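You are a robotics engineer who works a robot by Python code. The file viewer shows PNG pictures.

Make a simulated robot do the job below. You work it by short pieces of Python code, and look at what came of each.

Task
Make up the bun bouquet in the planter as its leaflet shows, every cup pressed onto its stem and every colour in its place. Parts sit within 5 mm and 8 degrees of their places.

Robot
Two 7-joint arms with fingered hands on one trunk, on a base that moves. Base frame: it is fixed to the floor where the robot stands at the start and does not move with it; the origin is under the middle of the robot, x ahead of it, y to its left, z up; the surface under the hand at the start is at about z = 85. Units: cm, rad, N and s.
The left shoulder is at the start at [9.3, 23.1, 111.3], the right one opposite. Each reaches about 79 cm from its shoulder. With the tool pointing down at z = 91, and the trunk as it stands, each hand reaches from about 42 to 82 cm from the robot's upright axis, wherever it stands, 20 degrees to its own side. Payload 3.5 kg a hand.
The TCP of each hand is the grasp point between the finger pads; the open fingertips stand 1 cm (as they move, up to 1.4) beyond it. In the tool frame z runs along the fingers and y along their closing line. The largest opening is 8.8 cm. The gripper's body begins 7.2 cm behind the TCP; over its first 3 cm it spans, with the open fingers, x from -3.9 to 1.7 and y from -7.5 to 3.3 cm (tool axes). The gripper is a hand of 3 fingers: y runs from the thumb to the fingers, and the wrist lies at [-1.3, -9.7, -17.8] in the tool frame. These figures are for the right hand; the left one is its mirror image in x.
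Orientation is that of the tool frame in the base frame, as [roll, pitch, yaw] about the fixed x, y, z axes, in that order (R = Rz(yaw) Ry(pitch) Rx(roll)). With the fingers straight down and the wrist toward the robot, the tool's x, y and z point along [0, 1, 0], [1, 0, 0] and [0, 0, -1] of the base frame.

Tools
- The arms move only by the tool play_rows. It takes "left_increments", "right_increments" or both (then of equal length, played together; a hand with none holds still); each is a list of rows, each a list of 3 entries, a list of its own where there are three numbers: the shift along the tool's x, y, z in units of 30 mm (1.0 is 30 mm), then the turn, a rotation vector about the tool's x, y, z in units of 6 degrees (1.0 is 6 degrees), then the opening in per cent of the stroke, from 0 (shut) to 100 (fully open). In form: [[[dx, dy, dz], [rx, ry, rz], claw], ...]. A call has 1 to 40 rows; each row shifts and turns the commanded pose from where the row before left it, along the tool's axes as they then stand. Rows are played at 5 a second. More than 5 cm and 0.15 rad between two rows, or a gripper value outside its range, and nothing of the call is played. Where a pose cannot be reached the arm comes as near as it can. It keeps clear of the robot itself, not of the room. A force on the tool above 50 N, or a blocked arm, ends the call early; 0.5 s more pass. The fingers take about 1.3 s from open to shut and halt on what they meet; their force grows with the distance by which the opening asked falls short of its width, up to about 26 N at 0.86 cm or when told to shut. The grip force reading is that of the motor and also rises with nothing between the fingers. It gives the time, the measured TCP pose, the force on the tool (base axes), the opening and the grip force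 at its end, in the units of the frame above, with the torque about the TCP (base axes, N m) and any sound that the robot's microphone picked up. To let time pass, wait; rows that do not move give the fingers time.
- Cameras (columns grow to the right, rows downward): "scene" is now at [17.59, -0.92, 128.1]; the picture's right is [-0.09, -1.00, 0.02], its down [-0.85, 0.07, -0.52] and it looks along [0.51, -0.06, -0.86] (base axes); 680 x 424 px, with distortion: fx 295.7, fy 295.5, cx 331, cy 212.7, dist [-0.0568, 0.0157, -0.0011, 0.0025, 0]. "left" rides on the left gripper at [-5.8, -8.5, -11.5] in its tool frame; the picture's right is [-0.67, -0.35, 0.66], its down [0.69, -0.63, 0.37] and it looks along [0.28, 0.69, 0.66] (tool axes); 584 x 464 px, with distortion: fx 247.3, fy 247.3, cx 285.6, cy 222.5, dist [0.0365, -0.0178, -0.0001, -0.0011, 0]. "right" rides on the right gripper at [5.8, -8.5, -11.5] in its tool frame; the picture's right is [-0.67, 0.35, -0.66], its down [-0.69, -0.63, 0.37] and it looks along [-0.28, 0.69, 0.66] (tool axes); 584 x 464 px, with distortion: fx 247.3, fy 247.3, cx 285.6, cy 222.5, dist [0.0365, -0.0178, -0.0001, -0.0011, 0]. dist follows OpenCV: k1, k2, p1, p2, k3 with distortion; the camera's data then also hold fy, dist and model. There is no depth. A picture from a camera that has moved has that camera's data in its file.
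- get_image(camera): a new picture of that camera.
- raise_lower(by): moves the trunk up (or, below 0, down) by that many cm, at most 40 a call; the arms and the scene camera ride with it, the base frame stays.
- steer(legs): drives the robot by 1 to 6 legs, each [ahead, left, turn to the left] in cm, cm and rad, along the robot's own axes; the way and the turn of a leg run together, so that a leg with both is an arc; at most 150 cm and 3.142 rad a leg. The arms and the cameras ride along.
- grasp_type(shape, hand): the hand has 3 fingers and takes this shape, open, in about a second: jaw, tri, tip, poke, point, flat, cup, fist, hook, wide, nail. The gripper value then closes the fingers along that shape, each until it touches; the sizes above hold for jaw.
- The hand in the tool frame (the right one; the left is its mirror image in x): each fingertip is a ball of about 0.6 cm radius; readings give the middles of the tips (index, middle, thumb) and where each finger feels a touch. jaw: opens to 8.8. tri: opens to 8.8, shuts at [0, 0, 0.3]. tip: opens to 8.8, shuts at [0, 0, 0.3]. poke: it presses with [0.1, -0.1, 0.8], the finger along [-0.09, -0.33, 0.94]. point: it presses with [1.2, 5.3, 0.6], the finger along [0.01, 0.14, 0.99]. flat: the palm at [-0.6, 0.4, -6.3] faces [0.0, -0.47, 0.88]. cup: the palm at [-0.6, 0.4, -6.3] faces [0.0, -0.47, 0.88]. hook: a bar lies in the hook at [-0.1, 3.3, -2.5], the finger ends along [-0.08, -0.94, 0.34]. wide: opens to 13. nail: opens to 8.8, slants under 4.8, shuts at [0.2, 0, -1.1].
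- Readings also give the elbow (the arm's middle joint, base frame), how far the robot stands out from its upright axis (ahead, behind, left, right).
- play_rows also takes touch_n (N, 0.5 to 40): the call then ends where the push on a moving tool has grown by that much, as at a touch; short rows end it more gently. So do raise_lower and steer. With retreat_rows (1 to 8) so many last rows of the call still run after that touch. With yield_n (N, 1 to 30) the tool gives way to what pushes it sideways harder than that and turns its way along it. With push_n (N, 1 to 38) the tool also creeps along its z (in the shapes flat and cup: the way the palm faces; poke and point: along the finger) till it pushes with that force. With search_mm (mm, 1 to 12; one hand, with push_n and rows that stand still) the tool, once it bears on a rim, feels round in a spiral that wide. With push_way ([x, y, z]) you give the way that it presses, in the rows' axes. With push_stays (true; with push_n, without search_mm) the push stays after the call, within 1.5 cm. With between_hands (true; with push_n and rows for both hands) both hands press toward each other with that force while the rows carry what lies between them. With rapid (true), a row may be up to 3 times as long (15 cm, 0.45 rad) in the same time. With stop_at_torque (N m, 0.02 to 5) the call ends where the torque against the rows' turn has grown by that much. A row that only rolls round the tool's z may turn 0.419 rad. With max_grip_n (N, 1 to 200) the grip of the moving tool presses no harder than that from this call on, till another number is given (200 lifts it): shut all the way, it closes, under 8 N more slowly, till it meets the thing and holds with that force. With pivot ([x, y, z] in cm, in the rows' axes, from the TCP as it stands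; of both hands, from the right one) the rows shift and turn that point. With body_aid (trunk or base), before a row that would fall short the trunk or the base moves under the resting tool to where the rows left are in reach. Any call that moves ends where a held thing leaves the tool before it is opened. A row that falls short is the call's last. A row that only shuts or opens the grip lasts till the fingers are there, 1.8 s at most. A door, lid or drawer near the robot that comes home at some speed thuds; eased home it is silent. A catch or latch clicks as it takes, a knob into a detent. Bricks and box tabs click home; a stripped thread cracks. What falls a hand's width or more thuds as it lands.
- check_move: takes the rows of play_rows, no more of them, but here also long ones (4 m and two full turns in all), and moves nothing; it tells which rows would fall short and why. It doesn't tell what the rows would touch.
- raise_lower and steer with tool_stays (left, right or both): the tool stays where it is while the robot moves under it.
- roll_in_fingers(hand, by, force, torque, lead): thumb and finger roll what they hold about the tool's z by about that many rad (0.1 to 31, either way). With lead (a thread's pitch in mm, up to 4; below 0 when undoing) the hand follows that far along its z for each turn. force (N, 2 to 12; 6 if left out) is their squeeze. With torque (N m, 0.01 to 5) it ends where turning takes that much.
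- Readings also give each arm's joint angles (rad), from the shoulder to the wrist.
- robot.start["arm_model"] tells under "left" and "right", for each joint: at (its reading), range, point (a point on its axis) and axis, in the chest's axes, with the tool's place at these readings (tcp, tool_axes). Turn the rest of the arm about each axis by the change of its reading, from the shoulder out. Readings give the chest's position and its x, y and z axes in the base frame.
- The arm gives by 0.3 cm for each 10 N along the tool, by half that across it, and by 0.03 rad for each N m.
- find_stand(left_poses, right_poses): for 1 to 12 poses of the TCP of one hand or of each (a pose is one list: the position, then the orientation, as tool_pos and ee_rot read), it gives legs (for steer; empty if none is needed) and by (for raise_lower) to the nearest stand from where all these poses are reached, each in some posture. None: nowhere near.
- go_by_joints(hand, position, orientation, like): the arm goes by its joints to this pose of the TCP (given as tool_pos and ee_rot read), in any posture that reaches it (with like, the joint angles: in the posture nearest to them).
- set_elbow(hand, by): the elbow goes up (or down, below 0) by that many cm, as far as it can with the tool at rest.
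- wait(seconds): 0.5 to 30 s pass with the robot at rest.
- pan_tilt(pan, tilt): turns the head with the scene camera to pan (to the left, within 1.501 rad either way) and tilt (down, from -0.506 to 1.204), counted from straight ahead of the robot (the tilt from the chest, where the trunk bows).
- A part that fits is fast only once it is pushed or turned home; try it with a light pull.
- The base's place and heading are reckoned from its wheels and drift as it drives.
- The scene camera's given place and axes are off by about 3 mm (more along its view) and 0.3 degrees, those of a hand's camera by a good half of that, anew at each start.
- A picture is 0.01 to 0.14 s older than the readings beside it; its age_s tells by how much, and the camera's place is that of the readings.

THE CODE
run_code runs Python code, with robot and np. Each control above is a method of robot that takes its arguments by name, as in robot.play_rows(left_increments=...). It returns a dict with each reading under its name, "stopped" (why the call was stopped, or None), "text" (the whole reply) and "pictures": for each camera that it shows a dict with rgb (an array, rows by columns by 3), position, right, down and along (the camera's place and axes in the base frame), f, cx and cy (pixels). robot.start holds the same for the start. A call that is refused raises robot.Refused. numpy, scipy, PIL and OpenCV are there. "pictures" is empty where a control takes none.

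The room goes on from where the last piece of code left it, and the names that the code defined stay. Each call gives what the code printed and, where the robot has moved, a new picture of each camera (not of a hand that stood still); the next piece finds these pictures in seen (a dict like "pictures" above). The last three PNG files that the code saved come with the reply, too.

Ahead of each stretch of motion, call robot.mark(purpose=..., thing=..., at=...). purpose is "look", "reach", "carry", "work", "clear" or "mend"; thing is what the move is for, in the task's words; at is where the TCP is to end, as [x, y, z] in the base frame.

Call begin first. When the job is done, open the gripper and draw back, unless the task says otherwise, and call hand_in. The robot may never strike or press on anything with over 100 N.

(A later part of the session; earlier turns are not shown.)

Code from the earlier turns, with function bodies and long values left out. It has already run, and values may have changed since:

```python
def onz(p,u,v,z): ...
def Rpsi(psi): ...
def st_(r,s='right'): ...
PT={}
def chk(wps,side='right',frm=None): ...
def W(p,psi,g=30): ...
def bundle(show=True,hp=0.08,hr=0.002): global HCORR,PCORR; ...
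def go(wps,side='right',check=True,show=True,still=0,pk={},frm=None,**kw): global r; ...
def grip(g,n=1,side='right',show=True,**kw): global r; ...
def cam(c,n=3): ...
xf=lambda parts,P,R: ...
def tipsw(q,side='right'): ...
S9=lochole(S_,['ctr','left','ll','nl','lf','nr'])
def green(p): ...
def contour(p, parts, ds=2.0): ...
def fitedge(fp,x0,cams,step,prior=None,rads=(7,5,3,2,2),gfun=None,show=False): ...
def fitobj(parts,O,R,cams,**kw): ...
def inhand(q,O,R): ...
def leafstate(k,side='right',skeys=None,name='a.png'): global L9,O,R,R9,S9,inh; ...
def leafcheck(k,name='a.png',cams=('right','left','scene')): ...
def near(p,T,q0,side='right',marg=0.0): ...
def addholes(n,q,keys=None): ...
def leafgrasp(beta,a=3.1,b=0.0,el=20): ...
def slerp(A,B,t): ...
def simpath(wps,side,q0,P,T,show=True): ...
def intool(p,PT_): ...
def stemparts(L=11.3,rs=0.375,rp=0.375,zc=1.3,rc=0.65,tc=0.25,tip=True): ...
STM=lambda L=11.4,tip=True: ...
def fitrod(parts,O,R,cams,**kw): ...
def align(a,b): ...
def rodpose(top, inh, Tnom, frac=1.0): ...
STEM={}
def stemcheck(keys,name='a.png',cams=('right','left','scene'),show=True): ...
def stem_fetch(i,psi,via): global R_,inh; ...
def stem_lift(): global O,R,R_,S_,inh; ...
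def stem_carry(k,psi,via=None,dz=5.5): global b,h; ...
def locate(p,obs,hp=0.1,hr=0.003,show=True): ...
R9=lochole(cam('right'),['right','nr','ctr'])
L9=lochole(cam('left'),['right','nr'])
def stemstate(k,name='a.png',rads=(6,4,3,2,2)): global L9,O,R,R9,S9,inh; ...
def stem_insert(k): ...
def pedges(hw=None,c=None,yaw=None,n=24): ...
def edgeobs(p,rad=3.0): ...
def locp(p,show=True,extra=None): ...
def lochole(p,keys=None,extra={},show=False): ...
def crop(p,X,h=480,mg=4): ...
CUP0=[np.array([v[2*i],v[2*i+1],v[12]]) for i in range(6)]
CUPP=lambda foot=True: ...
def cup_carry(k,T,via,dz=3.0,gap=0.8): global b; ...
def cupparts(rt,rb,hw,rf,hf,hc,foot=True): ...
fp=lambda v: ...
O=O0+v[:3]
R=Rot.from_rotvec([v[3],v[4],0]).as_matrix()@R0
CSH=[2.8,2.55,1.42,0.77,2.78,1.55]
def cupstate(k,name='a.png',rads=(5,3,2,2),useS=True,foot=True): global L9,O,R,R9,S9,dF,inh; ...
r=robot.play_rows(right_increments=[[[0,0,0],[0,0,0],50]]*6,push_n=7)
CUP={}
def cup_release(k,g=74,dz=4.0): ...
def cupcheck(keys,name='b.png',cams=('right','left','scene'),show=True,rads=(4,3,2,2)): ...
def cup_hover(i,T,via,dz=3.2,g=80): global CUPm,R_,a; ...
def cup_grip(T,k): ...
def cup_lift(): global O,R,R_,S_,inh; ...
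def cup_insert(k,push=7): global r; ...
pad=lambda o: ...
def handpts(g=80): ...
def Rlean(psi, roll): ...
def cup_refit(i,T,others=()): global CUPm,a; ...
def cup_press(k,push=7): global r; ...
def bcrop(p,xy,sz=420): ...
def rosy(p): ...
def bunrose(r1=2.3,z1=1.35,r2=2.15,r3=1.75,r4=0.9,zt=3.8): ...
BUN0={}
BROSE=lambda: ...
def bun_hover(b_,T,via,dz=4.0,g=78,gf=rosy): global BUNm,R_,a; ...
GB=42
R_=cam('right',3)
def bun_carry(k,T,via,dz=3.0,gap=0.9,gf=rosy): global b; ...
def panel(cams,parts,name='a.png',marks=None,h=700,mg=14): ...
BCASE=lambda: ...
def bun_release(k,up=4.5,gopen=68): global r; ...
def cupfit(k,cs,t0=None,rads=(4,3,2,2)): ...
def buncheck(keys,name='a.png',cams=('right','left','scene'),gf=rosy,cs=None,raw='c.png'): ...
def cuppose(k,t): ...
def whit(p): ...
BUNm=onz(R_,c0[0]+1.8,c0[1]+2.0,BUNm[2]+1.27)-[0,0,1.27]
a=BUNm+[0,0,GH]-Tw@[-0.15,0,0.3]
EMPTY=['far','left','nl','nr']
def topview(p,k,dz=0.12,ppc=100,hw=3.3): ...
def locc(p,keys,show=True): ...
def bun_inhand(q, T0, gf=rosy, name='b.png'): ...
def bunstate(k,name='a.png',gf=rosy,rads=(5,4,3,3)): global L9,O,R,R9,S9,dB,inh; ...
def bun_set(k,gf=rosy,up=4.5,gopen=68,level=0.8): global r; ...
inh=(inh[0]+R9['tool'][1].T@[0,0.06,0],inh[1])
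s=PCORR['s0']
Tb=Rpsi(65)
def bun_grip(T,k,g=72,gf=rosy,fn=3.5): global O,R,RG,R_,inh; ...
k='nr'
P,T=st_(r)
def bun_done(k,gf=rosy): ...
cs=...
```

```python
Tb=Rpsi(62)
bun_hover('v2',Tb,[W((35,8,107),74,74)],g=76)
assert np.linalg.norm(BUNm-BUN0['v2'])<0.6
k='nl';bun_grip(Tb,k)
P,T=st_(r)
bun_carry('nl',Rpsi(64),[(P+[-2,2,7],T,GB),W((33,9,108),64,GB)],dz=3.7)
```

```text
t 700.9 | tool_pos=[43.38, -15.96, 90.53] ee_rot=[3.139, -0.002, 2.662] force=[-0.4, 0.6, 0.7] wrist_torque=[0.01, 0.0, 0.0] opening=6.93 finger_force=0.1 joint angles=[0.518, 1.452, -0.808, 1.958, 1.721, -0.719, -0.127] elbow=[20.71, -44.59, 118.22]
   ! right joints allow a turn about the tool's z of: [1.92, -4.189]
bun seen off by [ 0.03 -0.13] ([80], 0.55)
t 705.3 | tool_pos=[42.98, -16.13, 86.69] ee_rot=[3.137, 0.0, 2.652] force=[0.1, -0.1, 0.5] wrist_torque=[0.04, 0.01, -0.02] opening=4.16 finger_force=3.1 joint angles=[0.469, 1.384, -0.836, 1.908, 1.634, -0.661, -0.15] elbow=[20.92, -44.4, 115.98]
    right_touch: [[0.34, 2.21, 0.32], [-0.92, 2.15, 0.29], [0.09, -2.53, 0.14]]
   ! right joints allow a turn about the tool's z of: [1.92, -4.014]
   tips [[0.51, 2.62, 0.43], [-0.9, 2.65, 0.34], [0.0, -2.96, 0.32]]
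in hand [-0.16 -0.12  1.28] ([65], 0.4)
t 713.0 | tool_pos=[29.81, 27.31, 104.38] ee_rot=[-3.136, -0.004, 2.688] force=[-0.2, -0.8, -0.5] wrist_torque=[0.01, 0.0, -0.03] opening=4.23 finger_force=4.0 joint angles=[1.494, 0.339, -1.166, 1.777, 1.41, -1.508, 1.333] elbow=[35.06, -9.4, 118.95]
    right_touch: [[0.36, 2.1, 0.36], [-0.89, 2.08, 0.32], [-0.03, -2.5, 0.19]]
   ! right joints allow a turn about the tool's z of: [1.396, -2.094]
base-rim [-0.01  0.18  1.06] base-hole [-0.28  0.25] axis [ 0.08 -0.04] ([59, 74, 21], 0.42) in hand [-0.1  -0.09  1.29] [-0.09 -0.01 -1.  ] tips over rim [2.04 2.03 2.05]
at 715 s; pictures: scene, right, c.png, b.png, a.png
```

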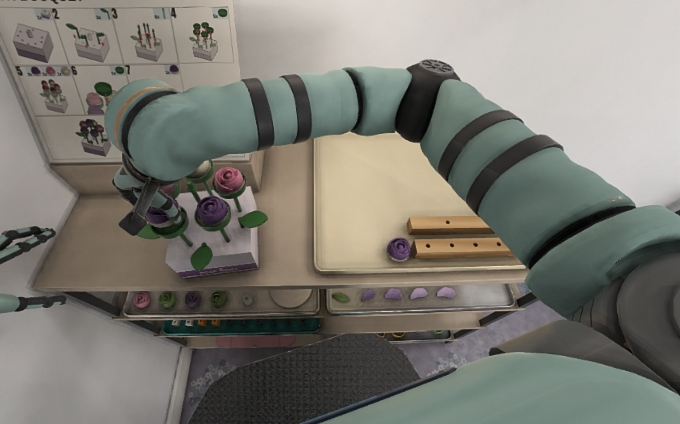

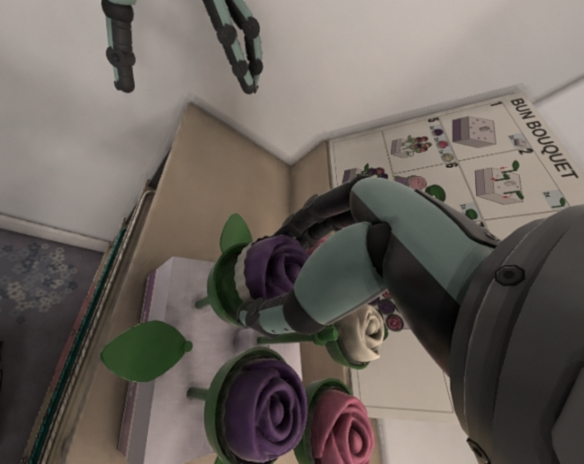

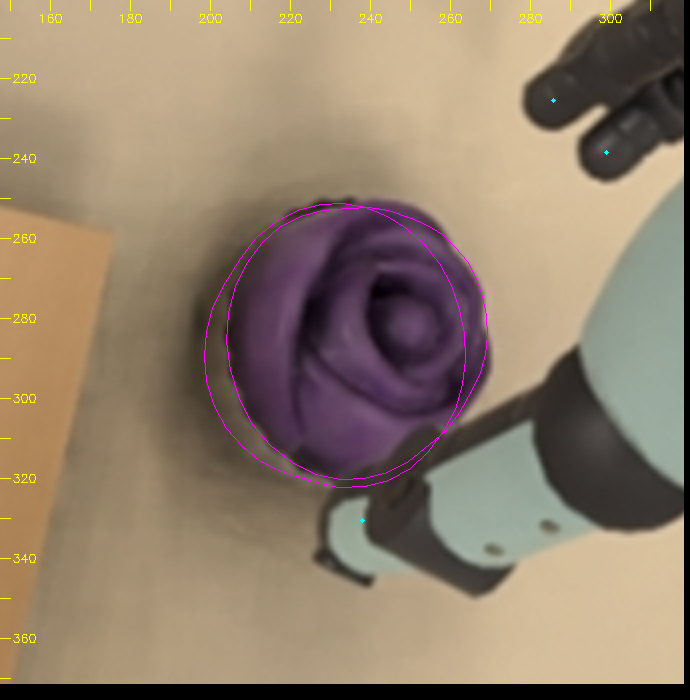

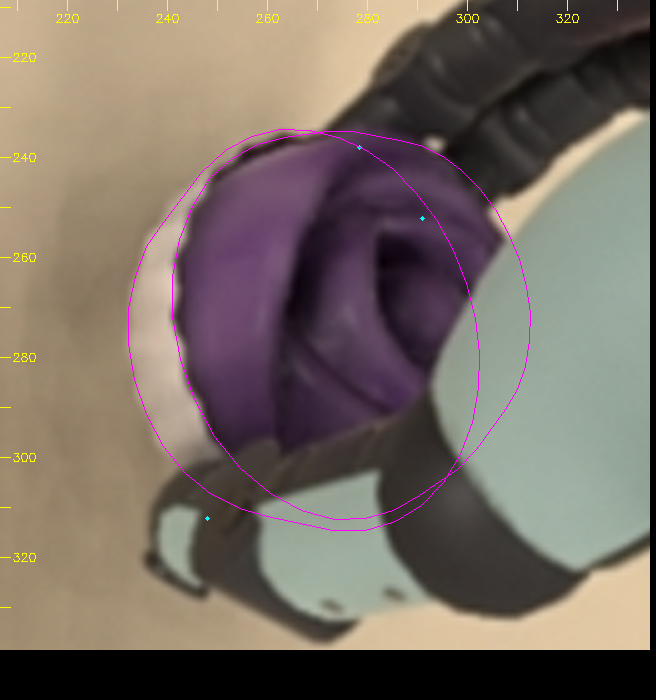

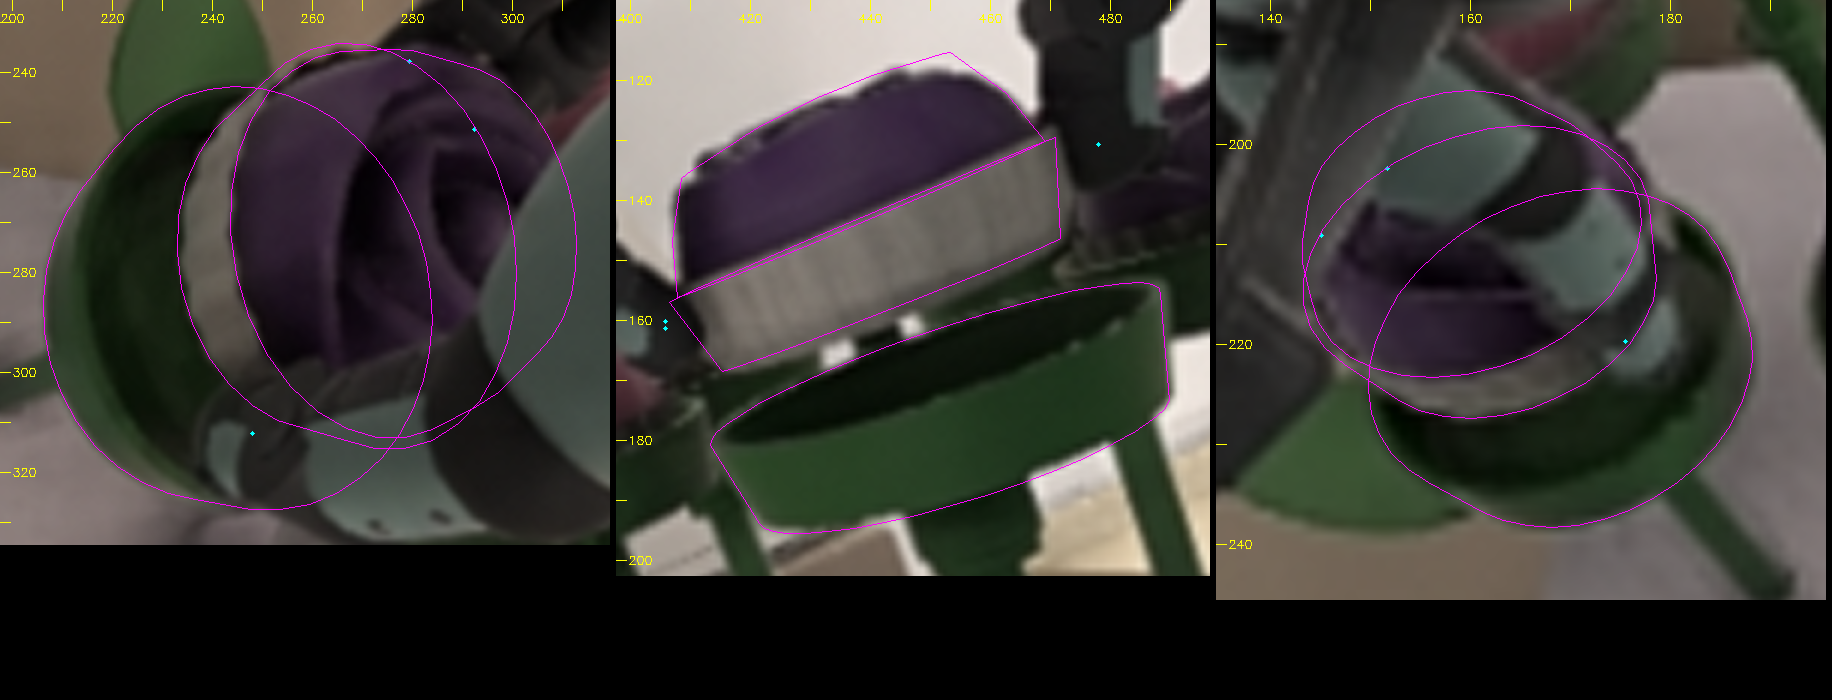

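```python
if bun_set('nl',level=0.55,gopen=66): cs=bun_done('nl')
```

```text
t 718.0 | tool_pos=[29.87, 27.27, 102.89] ee_rot=[-3.137, 0.048, 2.69] force=[-0.7, 0.3, 1.1] wrist_torque=[0.04, -0.03, -0.04] opening=4.24 finger_force=3.4 joint angles=[1.491, 0.323, -1.203, 1.778, 1.36, -1.524, 1.351] elbow=[34.54, -9.17, 118.81]
    right_touch: [[0.29, 2.13, 0.25], [-0.65, 2.31, 0.53], [-0.18, -2.47, 0.17]]
   ! right joints allow a turn about the tool's z of: [1.396, -2.094]
base-rim [ 0.1  -0.04 -0.21] base-hole [-0.18  0.03] axis [-0.01 -0.  ] ([58, 71, 24], 0.45) in hand [-0.21 -0.09  1.24] [-0.04 -0.01 -1.  ] tips over rim [0.69 0.75 0.71]
[]
locc [ 0.09 -0.02 -0.01] [ 0.    0.   -0.05] ([218], 0.29)
nl cup rim-hole [0.11 0.23 8.98] ([49, 90, 34], 0.25) | bun base-rim [ 0.09 -0.03 -0.97] tilt 2.2 ([49, 57, 37], 0.43)
at 725 s; pictures: scene, right, b.png, a.png, c.png
```

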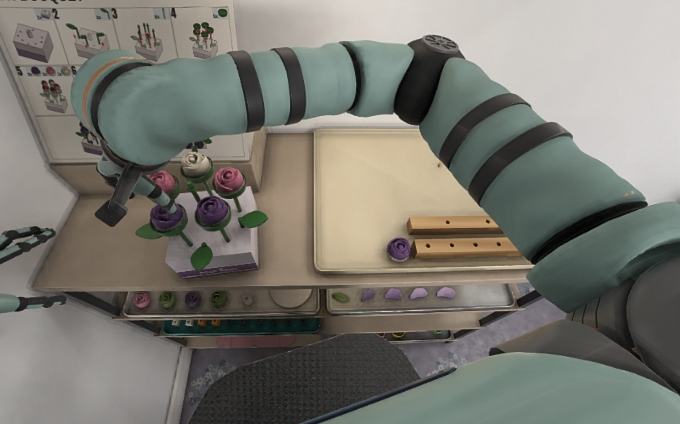

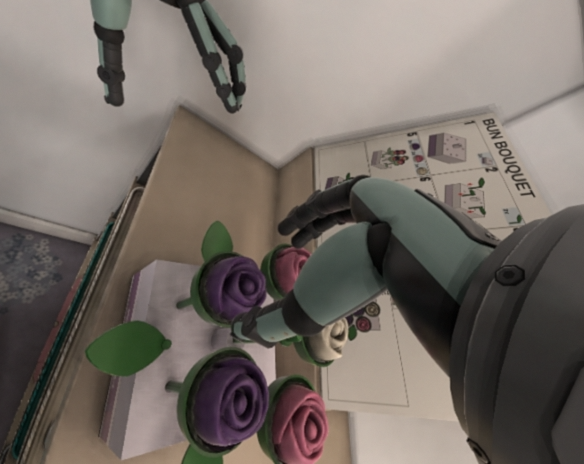

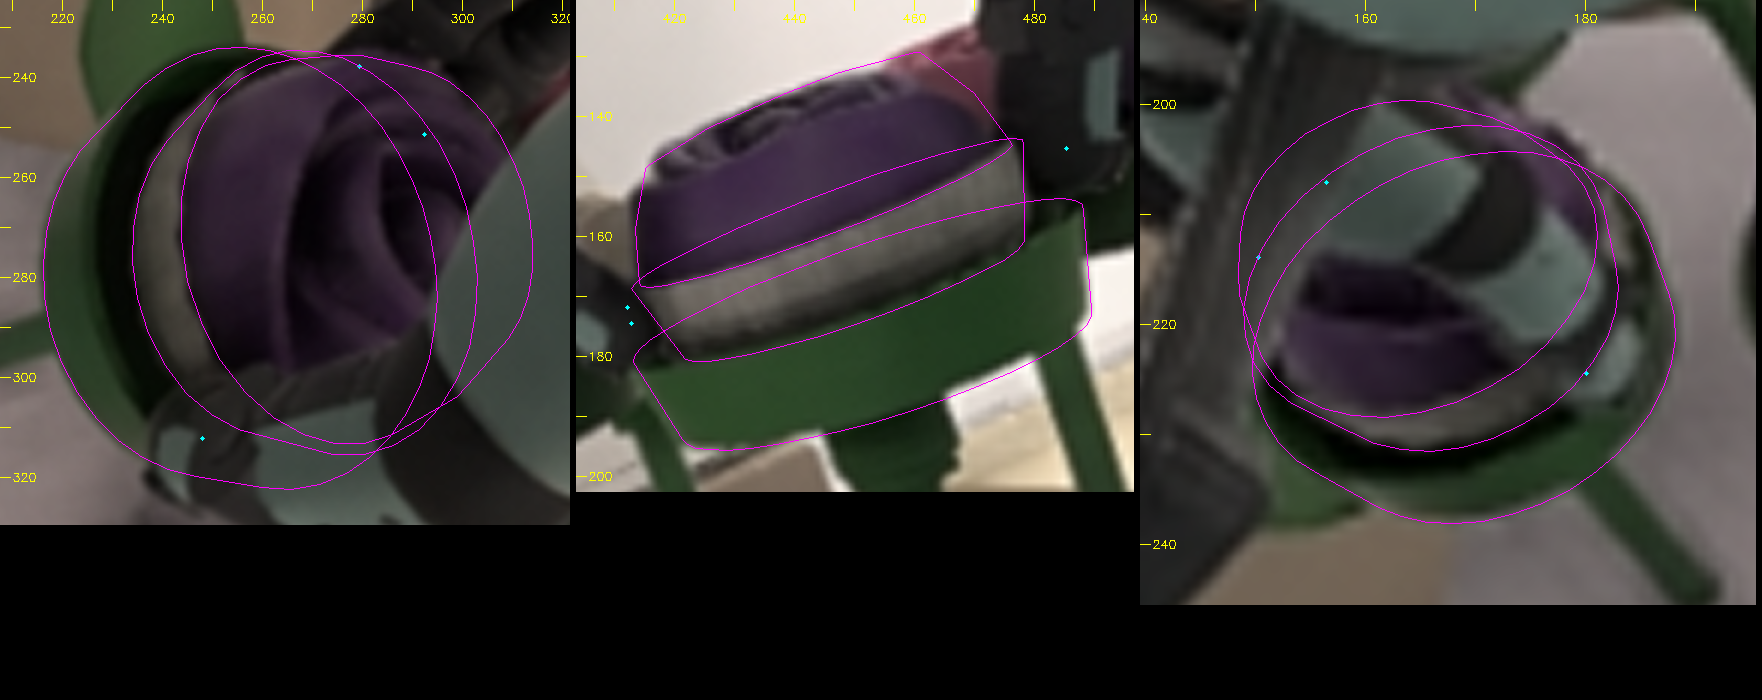

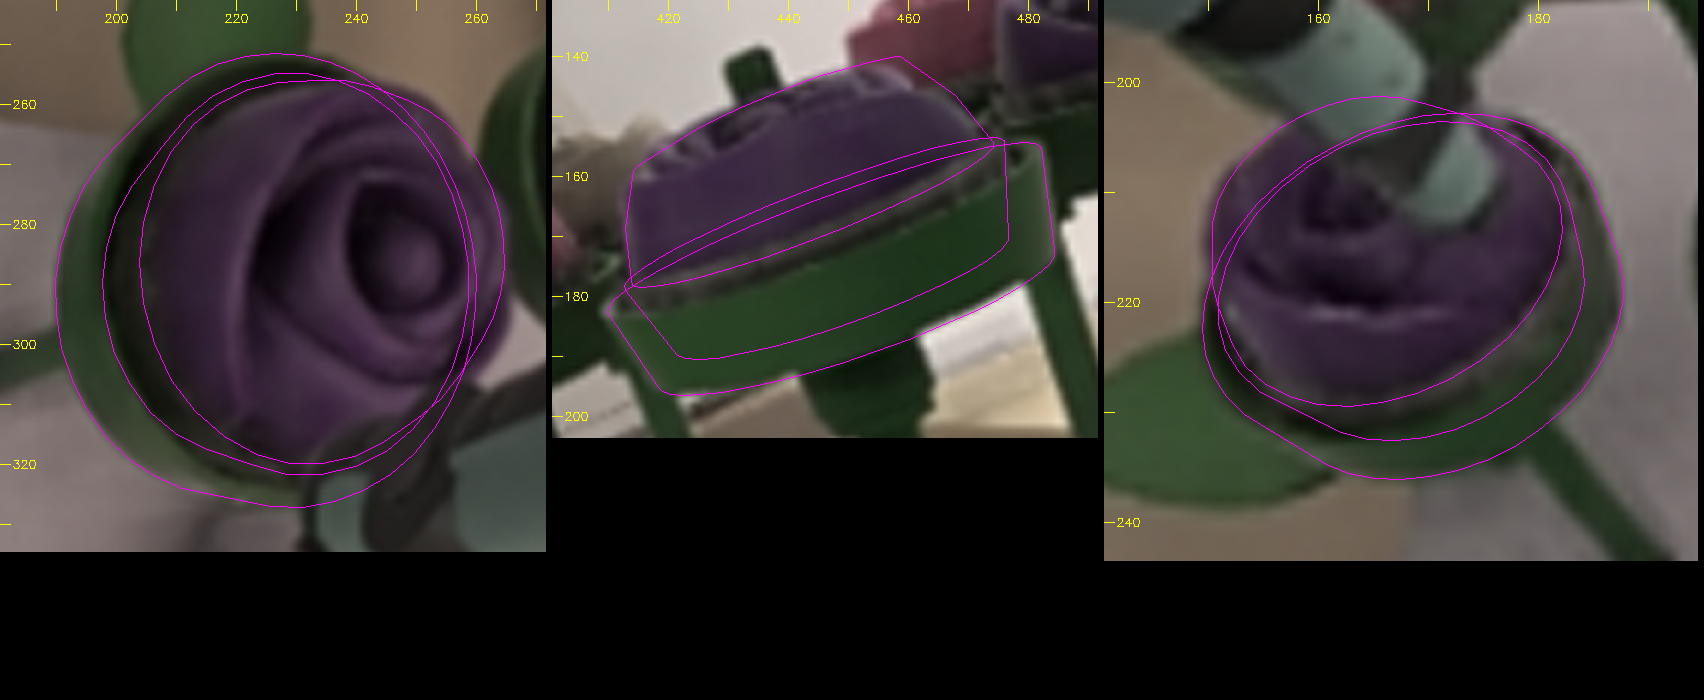

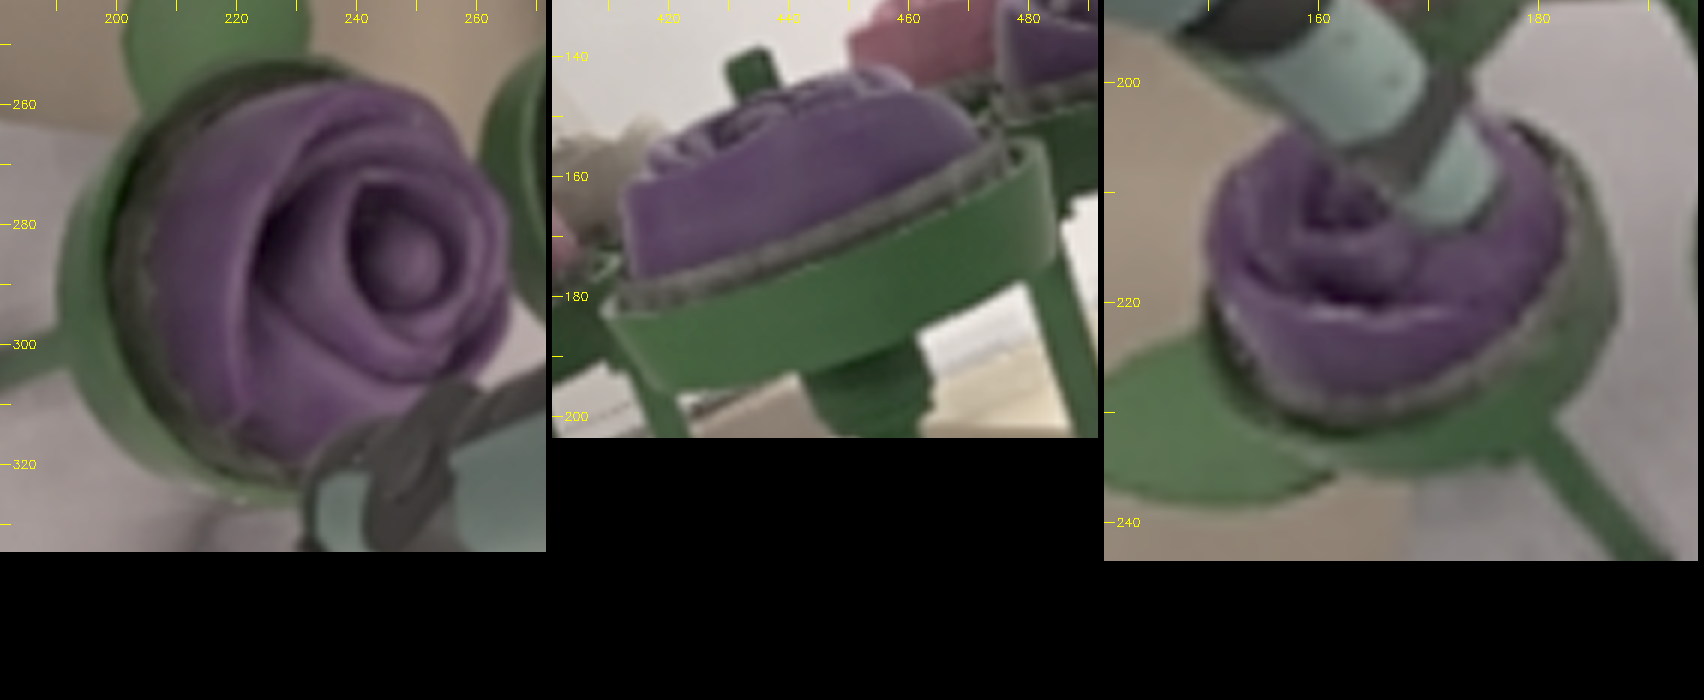

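```python
P,T=st_(r);c_=CUP0[5]+[0.2,-0.9,0]
for psi,roll in ((52,20),(55,22),(-60,-8),(-55,-12)):
    Tt=Rlean(psi,roll);X=handpts(76)@Tt.T
    w=[(np.array([36,8,109.]),Rlean(40,0),78),(np.array([56,-35,99.]),Tt,78),(c_+[0,0,7],Tt,78),(c_+[0,0,-0.6],Tt,78),(c_+[-4,3,8],Tt,50),(np.array([40,2,112.]),Rlean(45,roll),50),(STEM['ctr'][0]+[0,0,7],Rlean(60,roll),50),(STEM['ctr'][0]+[0,0,0.5],Rlean(60,roll),50)]
    print(psi,roll,'xmax %.1f'%(63.4+X[:,0].max()),chk(w)[:200])
```

```text
52 20 xmax 67.4 every row is in reach
55 22 xmax 67.3 every row is in reach
-60 -8 xmax 67.1 every row is in reach
-55 -12 xmax 67.0 every row is in reach
at 728 s; pictures: scene
```

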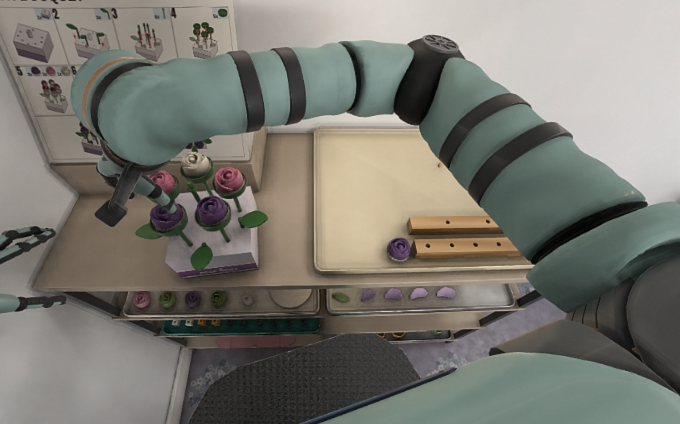

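```python
T5=Rlean(52,20)
cup_hover(5,T5,[(np.array([35,9,109.]),Rlean(58,8),76),(np.array([56,-35,99.]),T5,78)],g=78)
cup_refit(5,T5)
cs=[locp(cam('left',4),False),locp(cam('scene',4),False)]
for k_ in ('right','far','left','nl','nr'):
    t,c=cupfit(k_,cs,rads=(5,4,3,2,2));print(k_,CUP[k_][0]-PT['H'+k_],c)
parts=STM(7.1,False);O_,R_r,c=fitrod(parts,*STEM['ctr'],cs,rads=(3,2,2),prior=lambda v:np.array([v[0]/.1,v[1]/.1,v[2]/.03,v[3]/.01,v[4]/.01]));print('ctr',O_-PT['Hctr'],c,STEM['ctr'][0]-PT['Hctr'])
panel(cs,sum([xf(CUPP(False),*CUP[k_]) for k_ in ('right','far','left','nl','nr')],[])+xf(parts,*STEM['ctr']),'a.png')
```

```text
t 733.7 | tool_pos=[62.98, -43.14, 91.42] ee_rot=[3.139, 0.349, 2.477] force=[-0.3, 0.0, 0.6] wrist_torque=[-0.02, 0.03, -0.02] opening=6.95 finger_force=0.0 joint angles=[0.719, 1.225, -0.677, 0.714, 2.292, -0.986, -1.21] elbow=[25.88, -39.94, 115.13]
   ! right joints allow a turn about the tool's z of: [0.524, -0.175]
cup seen off by [-0.06 -0.52] ([78], 0.38)
refit [-0.17 -0.51  0.11] ([81], 0.15)
right [-0.19 -0.27  8.98] ([44, 33], 0.15)
far [0.01 0.22 8.98] ([39, 38], 0.22)
left [0.28 0.19 8.97] ([70, 20], 0.28)
nl [0.15 0.25 8.98] ([86, 35], 0.25)
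nr [0.17 0.03 8.98] ([90, 43], 0.37)
ctr [0.01 0.04 8.46] ([10, 14], 0.09) [-0.    0.05  8.45]
at 736 s; pictures: scene, right, c.png, a.png
```

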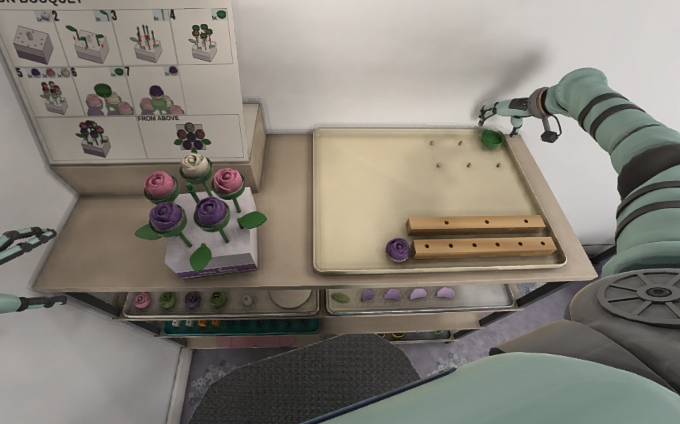

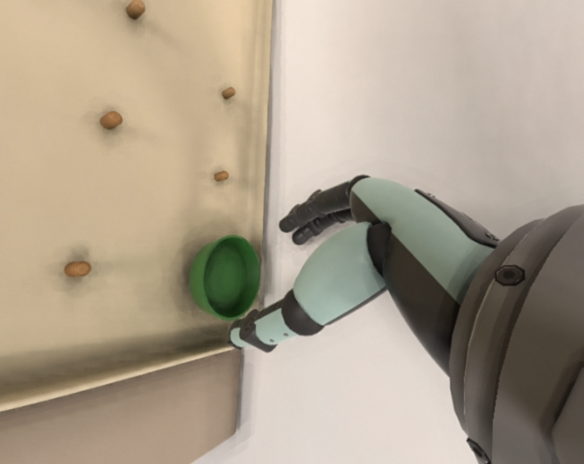

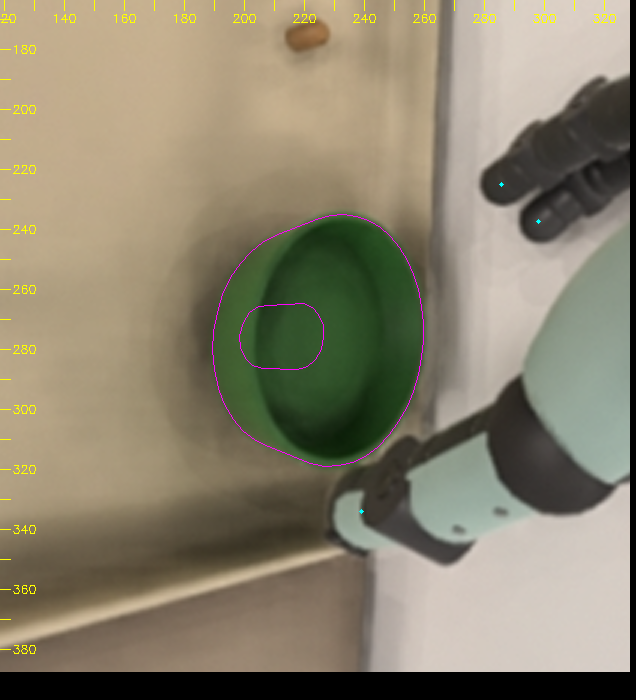

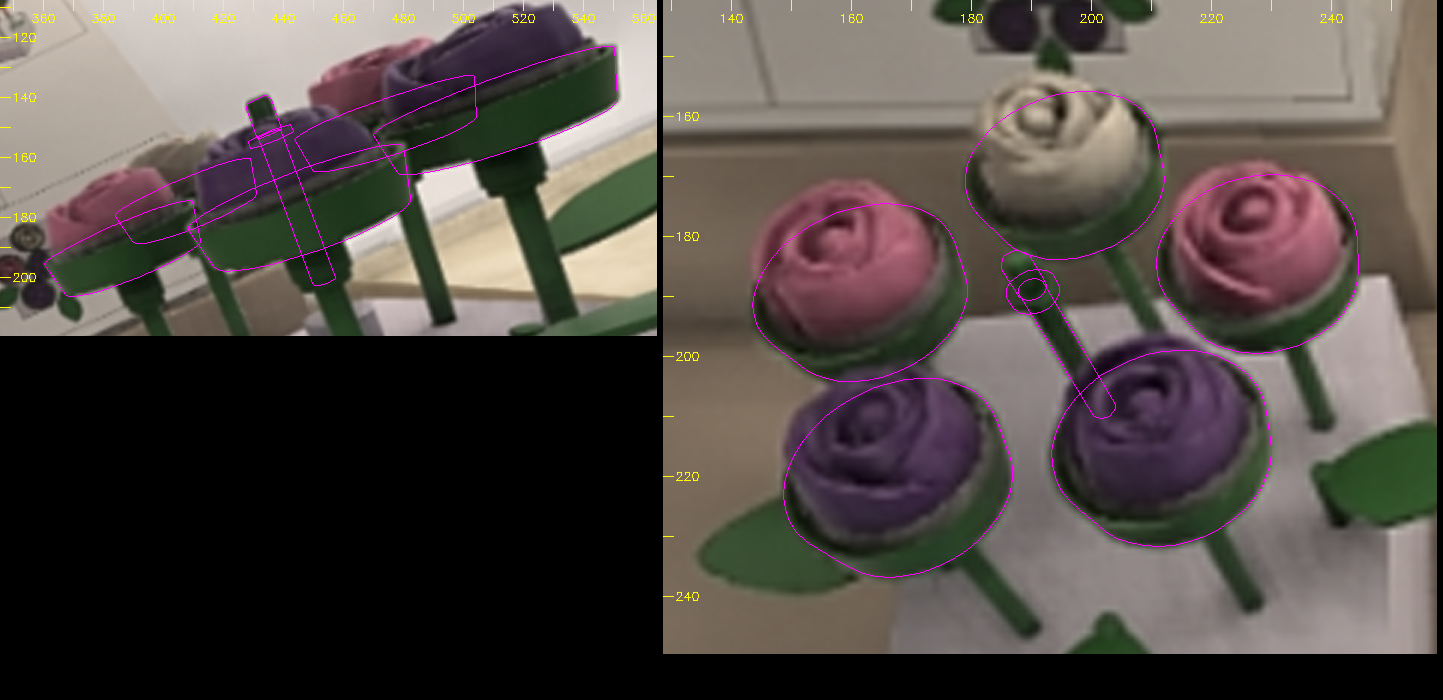

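```python
k='ctr';cup_grip(T5,k)
def cupstate(k,name='a.png',rads=(5,3,2,2),useS=True,foot=True):
    global R9,L9,S9,O,R,inh,dF
    L9=locp(cam('left'),False);S9=locp(cam('scene'),False);R9=locc(cam('right'),['right','far','left','nl','nr'])
    Ph,Th=R9['tool'];cams=[R9,L9,S9]
    O,R,c=fitrod(CUPP(foot),Ph+Th@inh[0],Th@inh[1],cams if useS else cams[:2],rads=rads);inh=inhand(R9,O,R)
    So,Sr=STEM[k];dF=O-CSH[4]*R[:,2]-So
    print('foot-stemtop',dF,'axis',R[:2,2],c,'marks',L9['n'],S9['n'],'in hand',inh[0],inh[1][:,2])
    panel(cams,xf(CUPP(),O,R)+xf(STM(7.1,False),So,Sr),name,mg=8)
P,T=st_(r)
cup_carry(k,Rlean(58,20),[(P+[-4,3,5],T,50),(np.array([40,6,110.5]),Rlean(58,20),50)],dz=2.8)
```

```text
t 740.9 | tool_pos=[63.07, -43.32, 87.76] ee_rot=[-3.139, 0.352, 2.48] force=[-0.1, 0.1, -0.2] wrist_torque=[0.02, -0.01, 0.02] opening=4.79 finger_force=6.5 joint angles=[0.738, 1.112, -0.642, 0.539, 2.29, -0.995, -1.342] elbow=[27.28, -38.23, 112.76]
    right_touch: [[0.38, 2.61, 0.3], [-0.89, 2.62, 0.23], [-0.08, -2.74, 0.25]]
   ! right joints allow a turn about the tool's z of: [0.524, 0.0]
   tips [[0.47, 3.05, 0.32], [-0.94, 3.02, 0.32], [0.06, -3.26, 0.18]]
in hand [-0.33 -0.1  -0.63] [-0.35 -0.01 -0.94] ([69], 0.08) 4.74 6.6
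t 749.1 | tool_pos=[35.12, 24.45, 107.69] ee_rot=[3.14, 0.347, 2.592] force=[0.6, 0.6, 0.6] wrist_torque=[-0.01, -0.02, -0.01] opening=4.71 finger_force=6.6 joint angles=[1.637, 0.365, -1.229, 1.782, 1.44, -1.803, 1.445] elbow=[35.21, -8.86, 123.86]
    right_touch: [[0.29, 2.55, 0.29], [-0.94, 2.62, 0.23], [-0.12, -2.61, 0.28]]
   ! right joints allow a turn about the tool's z of: [1.222, -2.269]
locc [ 0.01 -0.1   0.03] [-0.03 -0.01 -0.  ] ([280], 0.38)
foot-stemtop [ 0.3  -0.04  1.23] axis [-0.05  0.03] ([39, 82, 25], 0.25) marks [11, 3, 11, 8] [3, 5, 11, 9] in hand [-0.44  0.04 -0.56] [-0.28 -0.   -0.96]
at 751 s; pictures: scene, right, b.png, a.png
```

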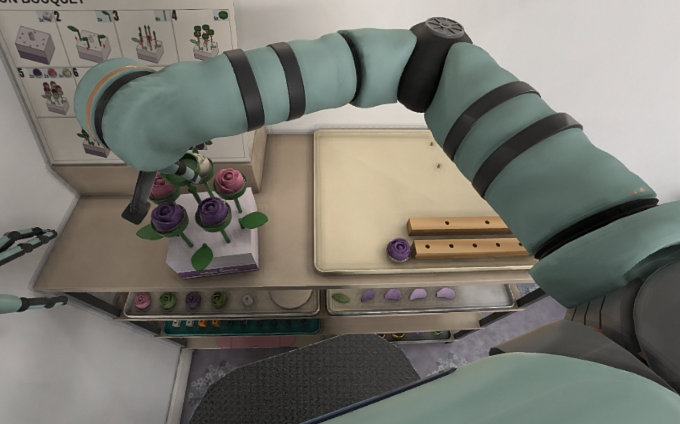

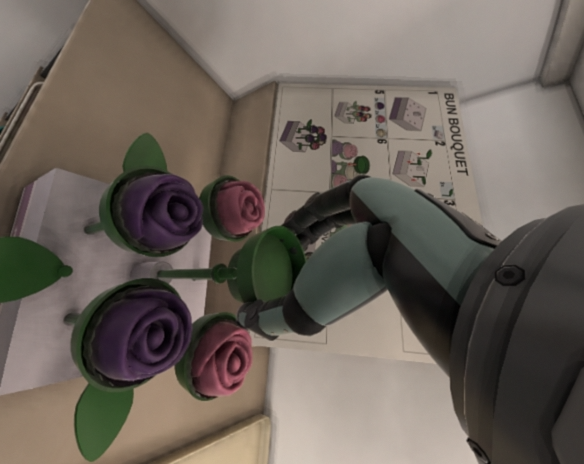

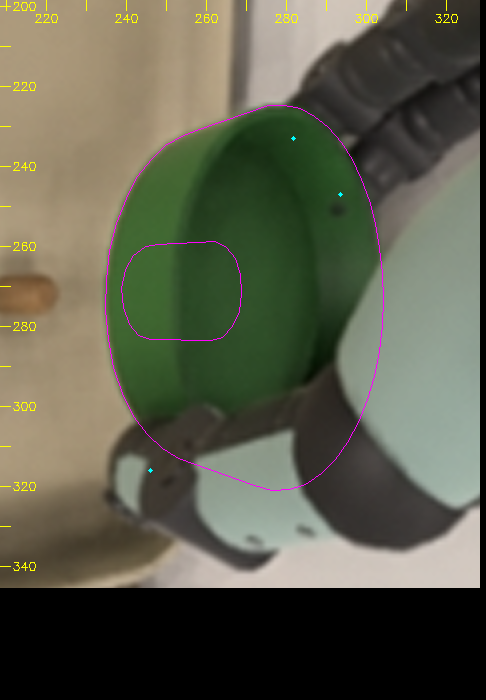

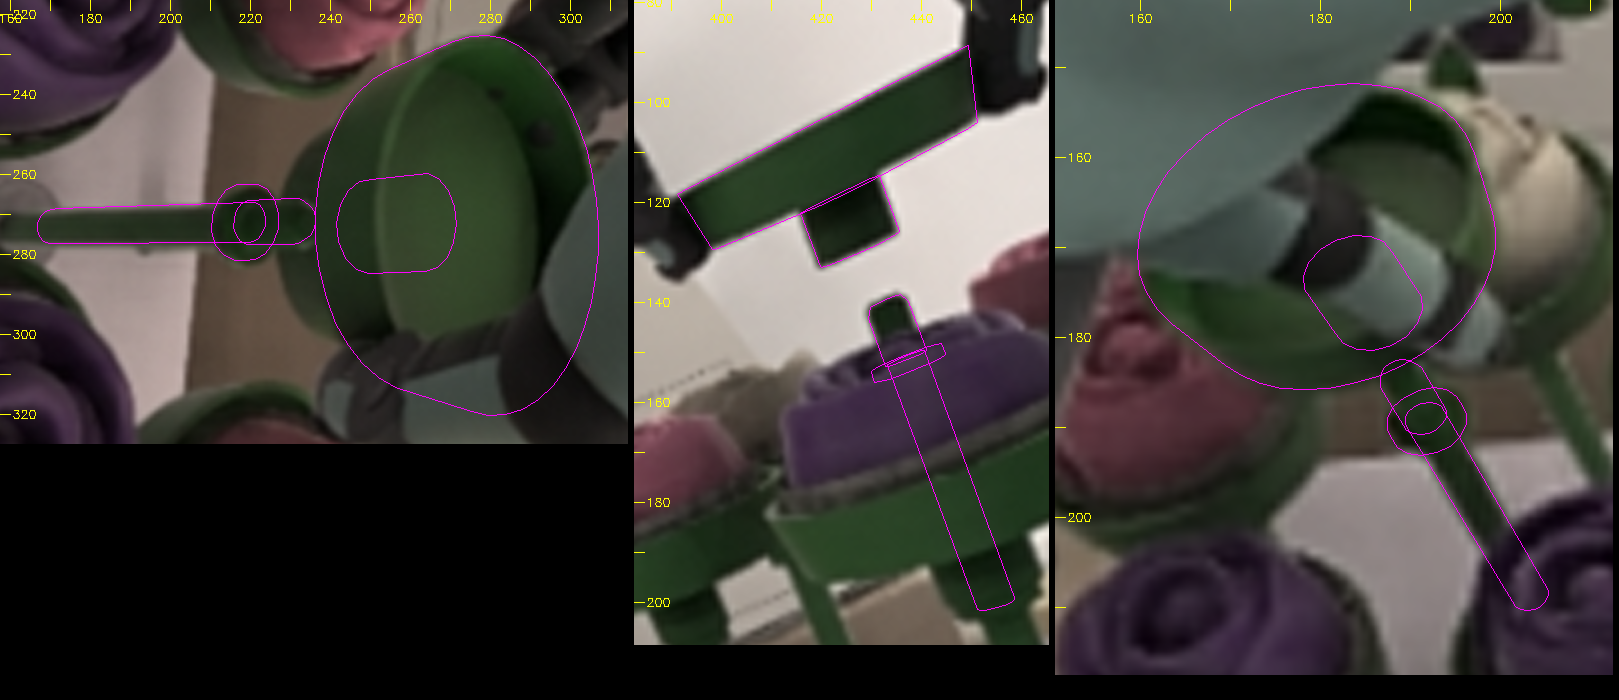

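```python
print(cup_insert('ctr'))
```

```text
locc [ 0.05 -0.07  0.03] [-0.04 -0.02  0.04] ([219], 0.42)
foot-stemtop [-0.04 -0.12  0.29] axis [-0.03  0.01] ([54, 83, 21], 0.25) marks [11, 5, 12, 8] [1, 5, 12, 9] in hand [-0.42  0.01 -0.63] [-0.26 -0.01 -0.97]
None [0.4, -0.1, 0.2]
locc [ 0.19 -0.16  0.12] [ 0.01 -0.    0.02] ([152], 0.2)
foot-stemtop [-0.25  0.19 -0.78] axis [-0.01  0.03] ([60, 77, 21], 0.22) marks [10, 3, 10, 8] [3, 4, 12, 10] in hand [-0.38 -0.1  -0.82] [-0.27  0.01 -0.96]
t 761.8 | tool_pos=[34.9, 24.22, 104.83] ee_rot=[-3.131, 0.294, 2.593] force=[-0.1, -0.3, 0.6] wrist_torque=[-0.04, 0.01, 0.03] opening=4.25 finger_force=1.5 joint angles=[1.566, 0.365, -1.243, 1.782, 1.379, -1.742, 1.428] elbow=[35.09, -9.49, 121.51]
    right_touch: [[0.46, 2.57, 0.1], [-0.9, 2.58, 0.34], [-0.16, -2.46, 0.17]]
   ! right joints allow a turn about the tool's z of: [1.222, -2.269]
   ! heard: snap
locc [ 0.18 -0.33  0.12] [ 0.01 -0.    0.02] ([144], 0.17)
foot-stemtop [-0.13  0.16 -1.17] axis [ 0.02 -0.01] ([50, 59, 13], 0.2) marks [11, 4, 10, 8] [1, 3, 13, 9] in hand [-0.59 -0.01 -1.27] [-0.32 -0.   -0.95]
True
at 764 s; pictures: scene, right, b.png, c.png, a.png
```

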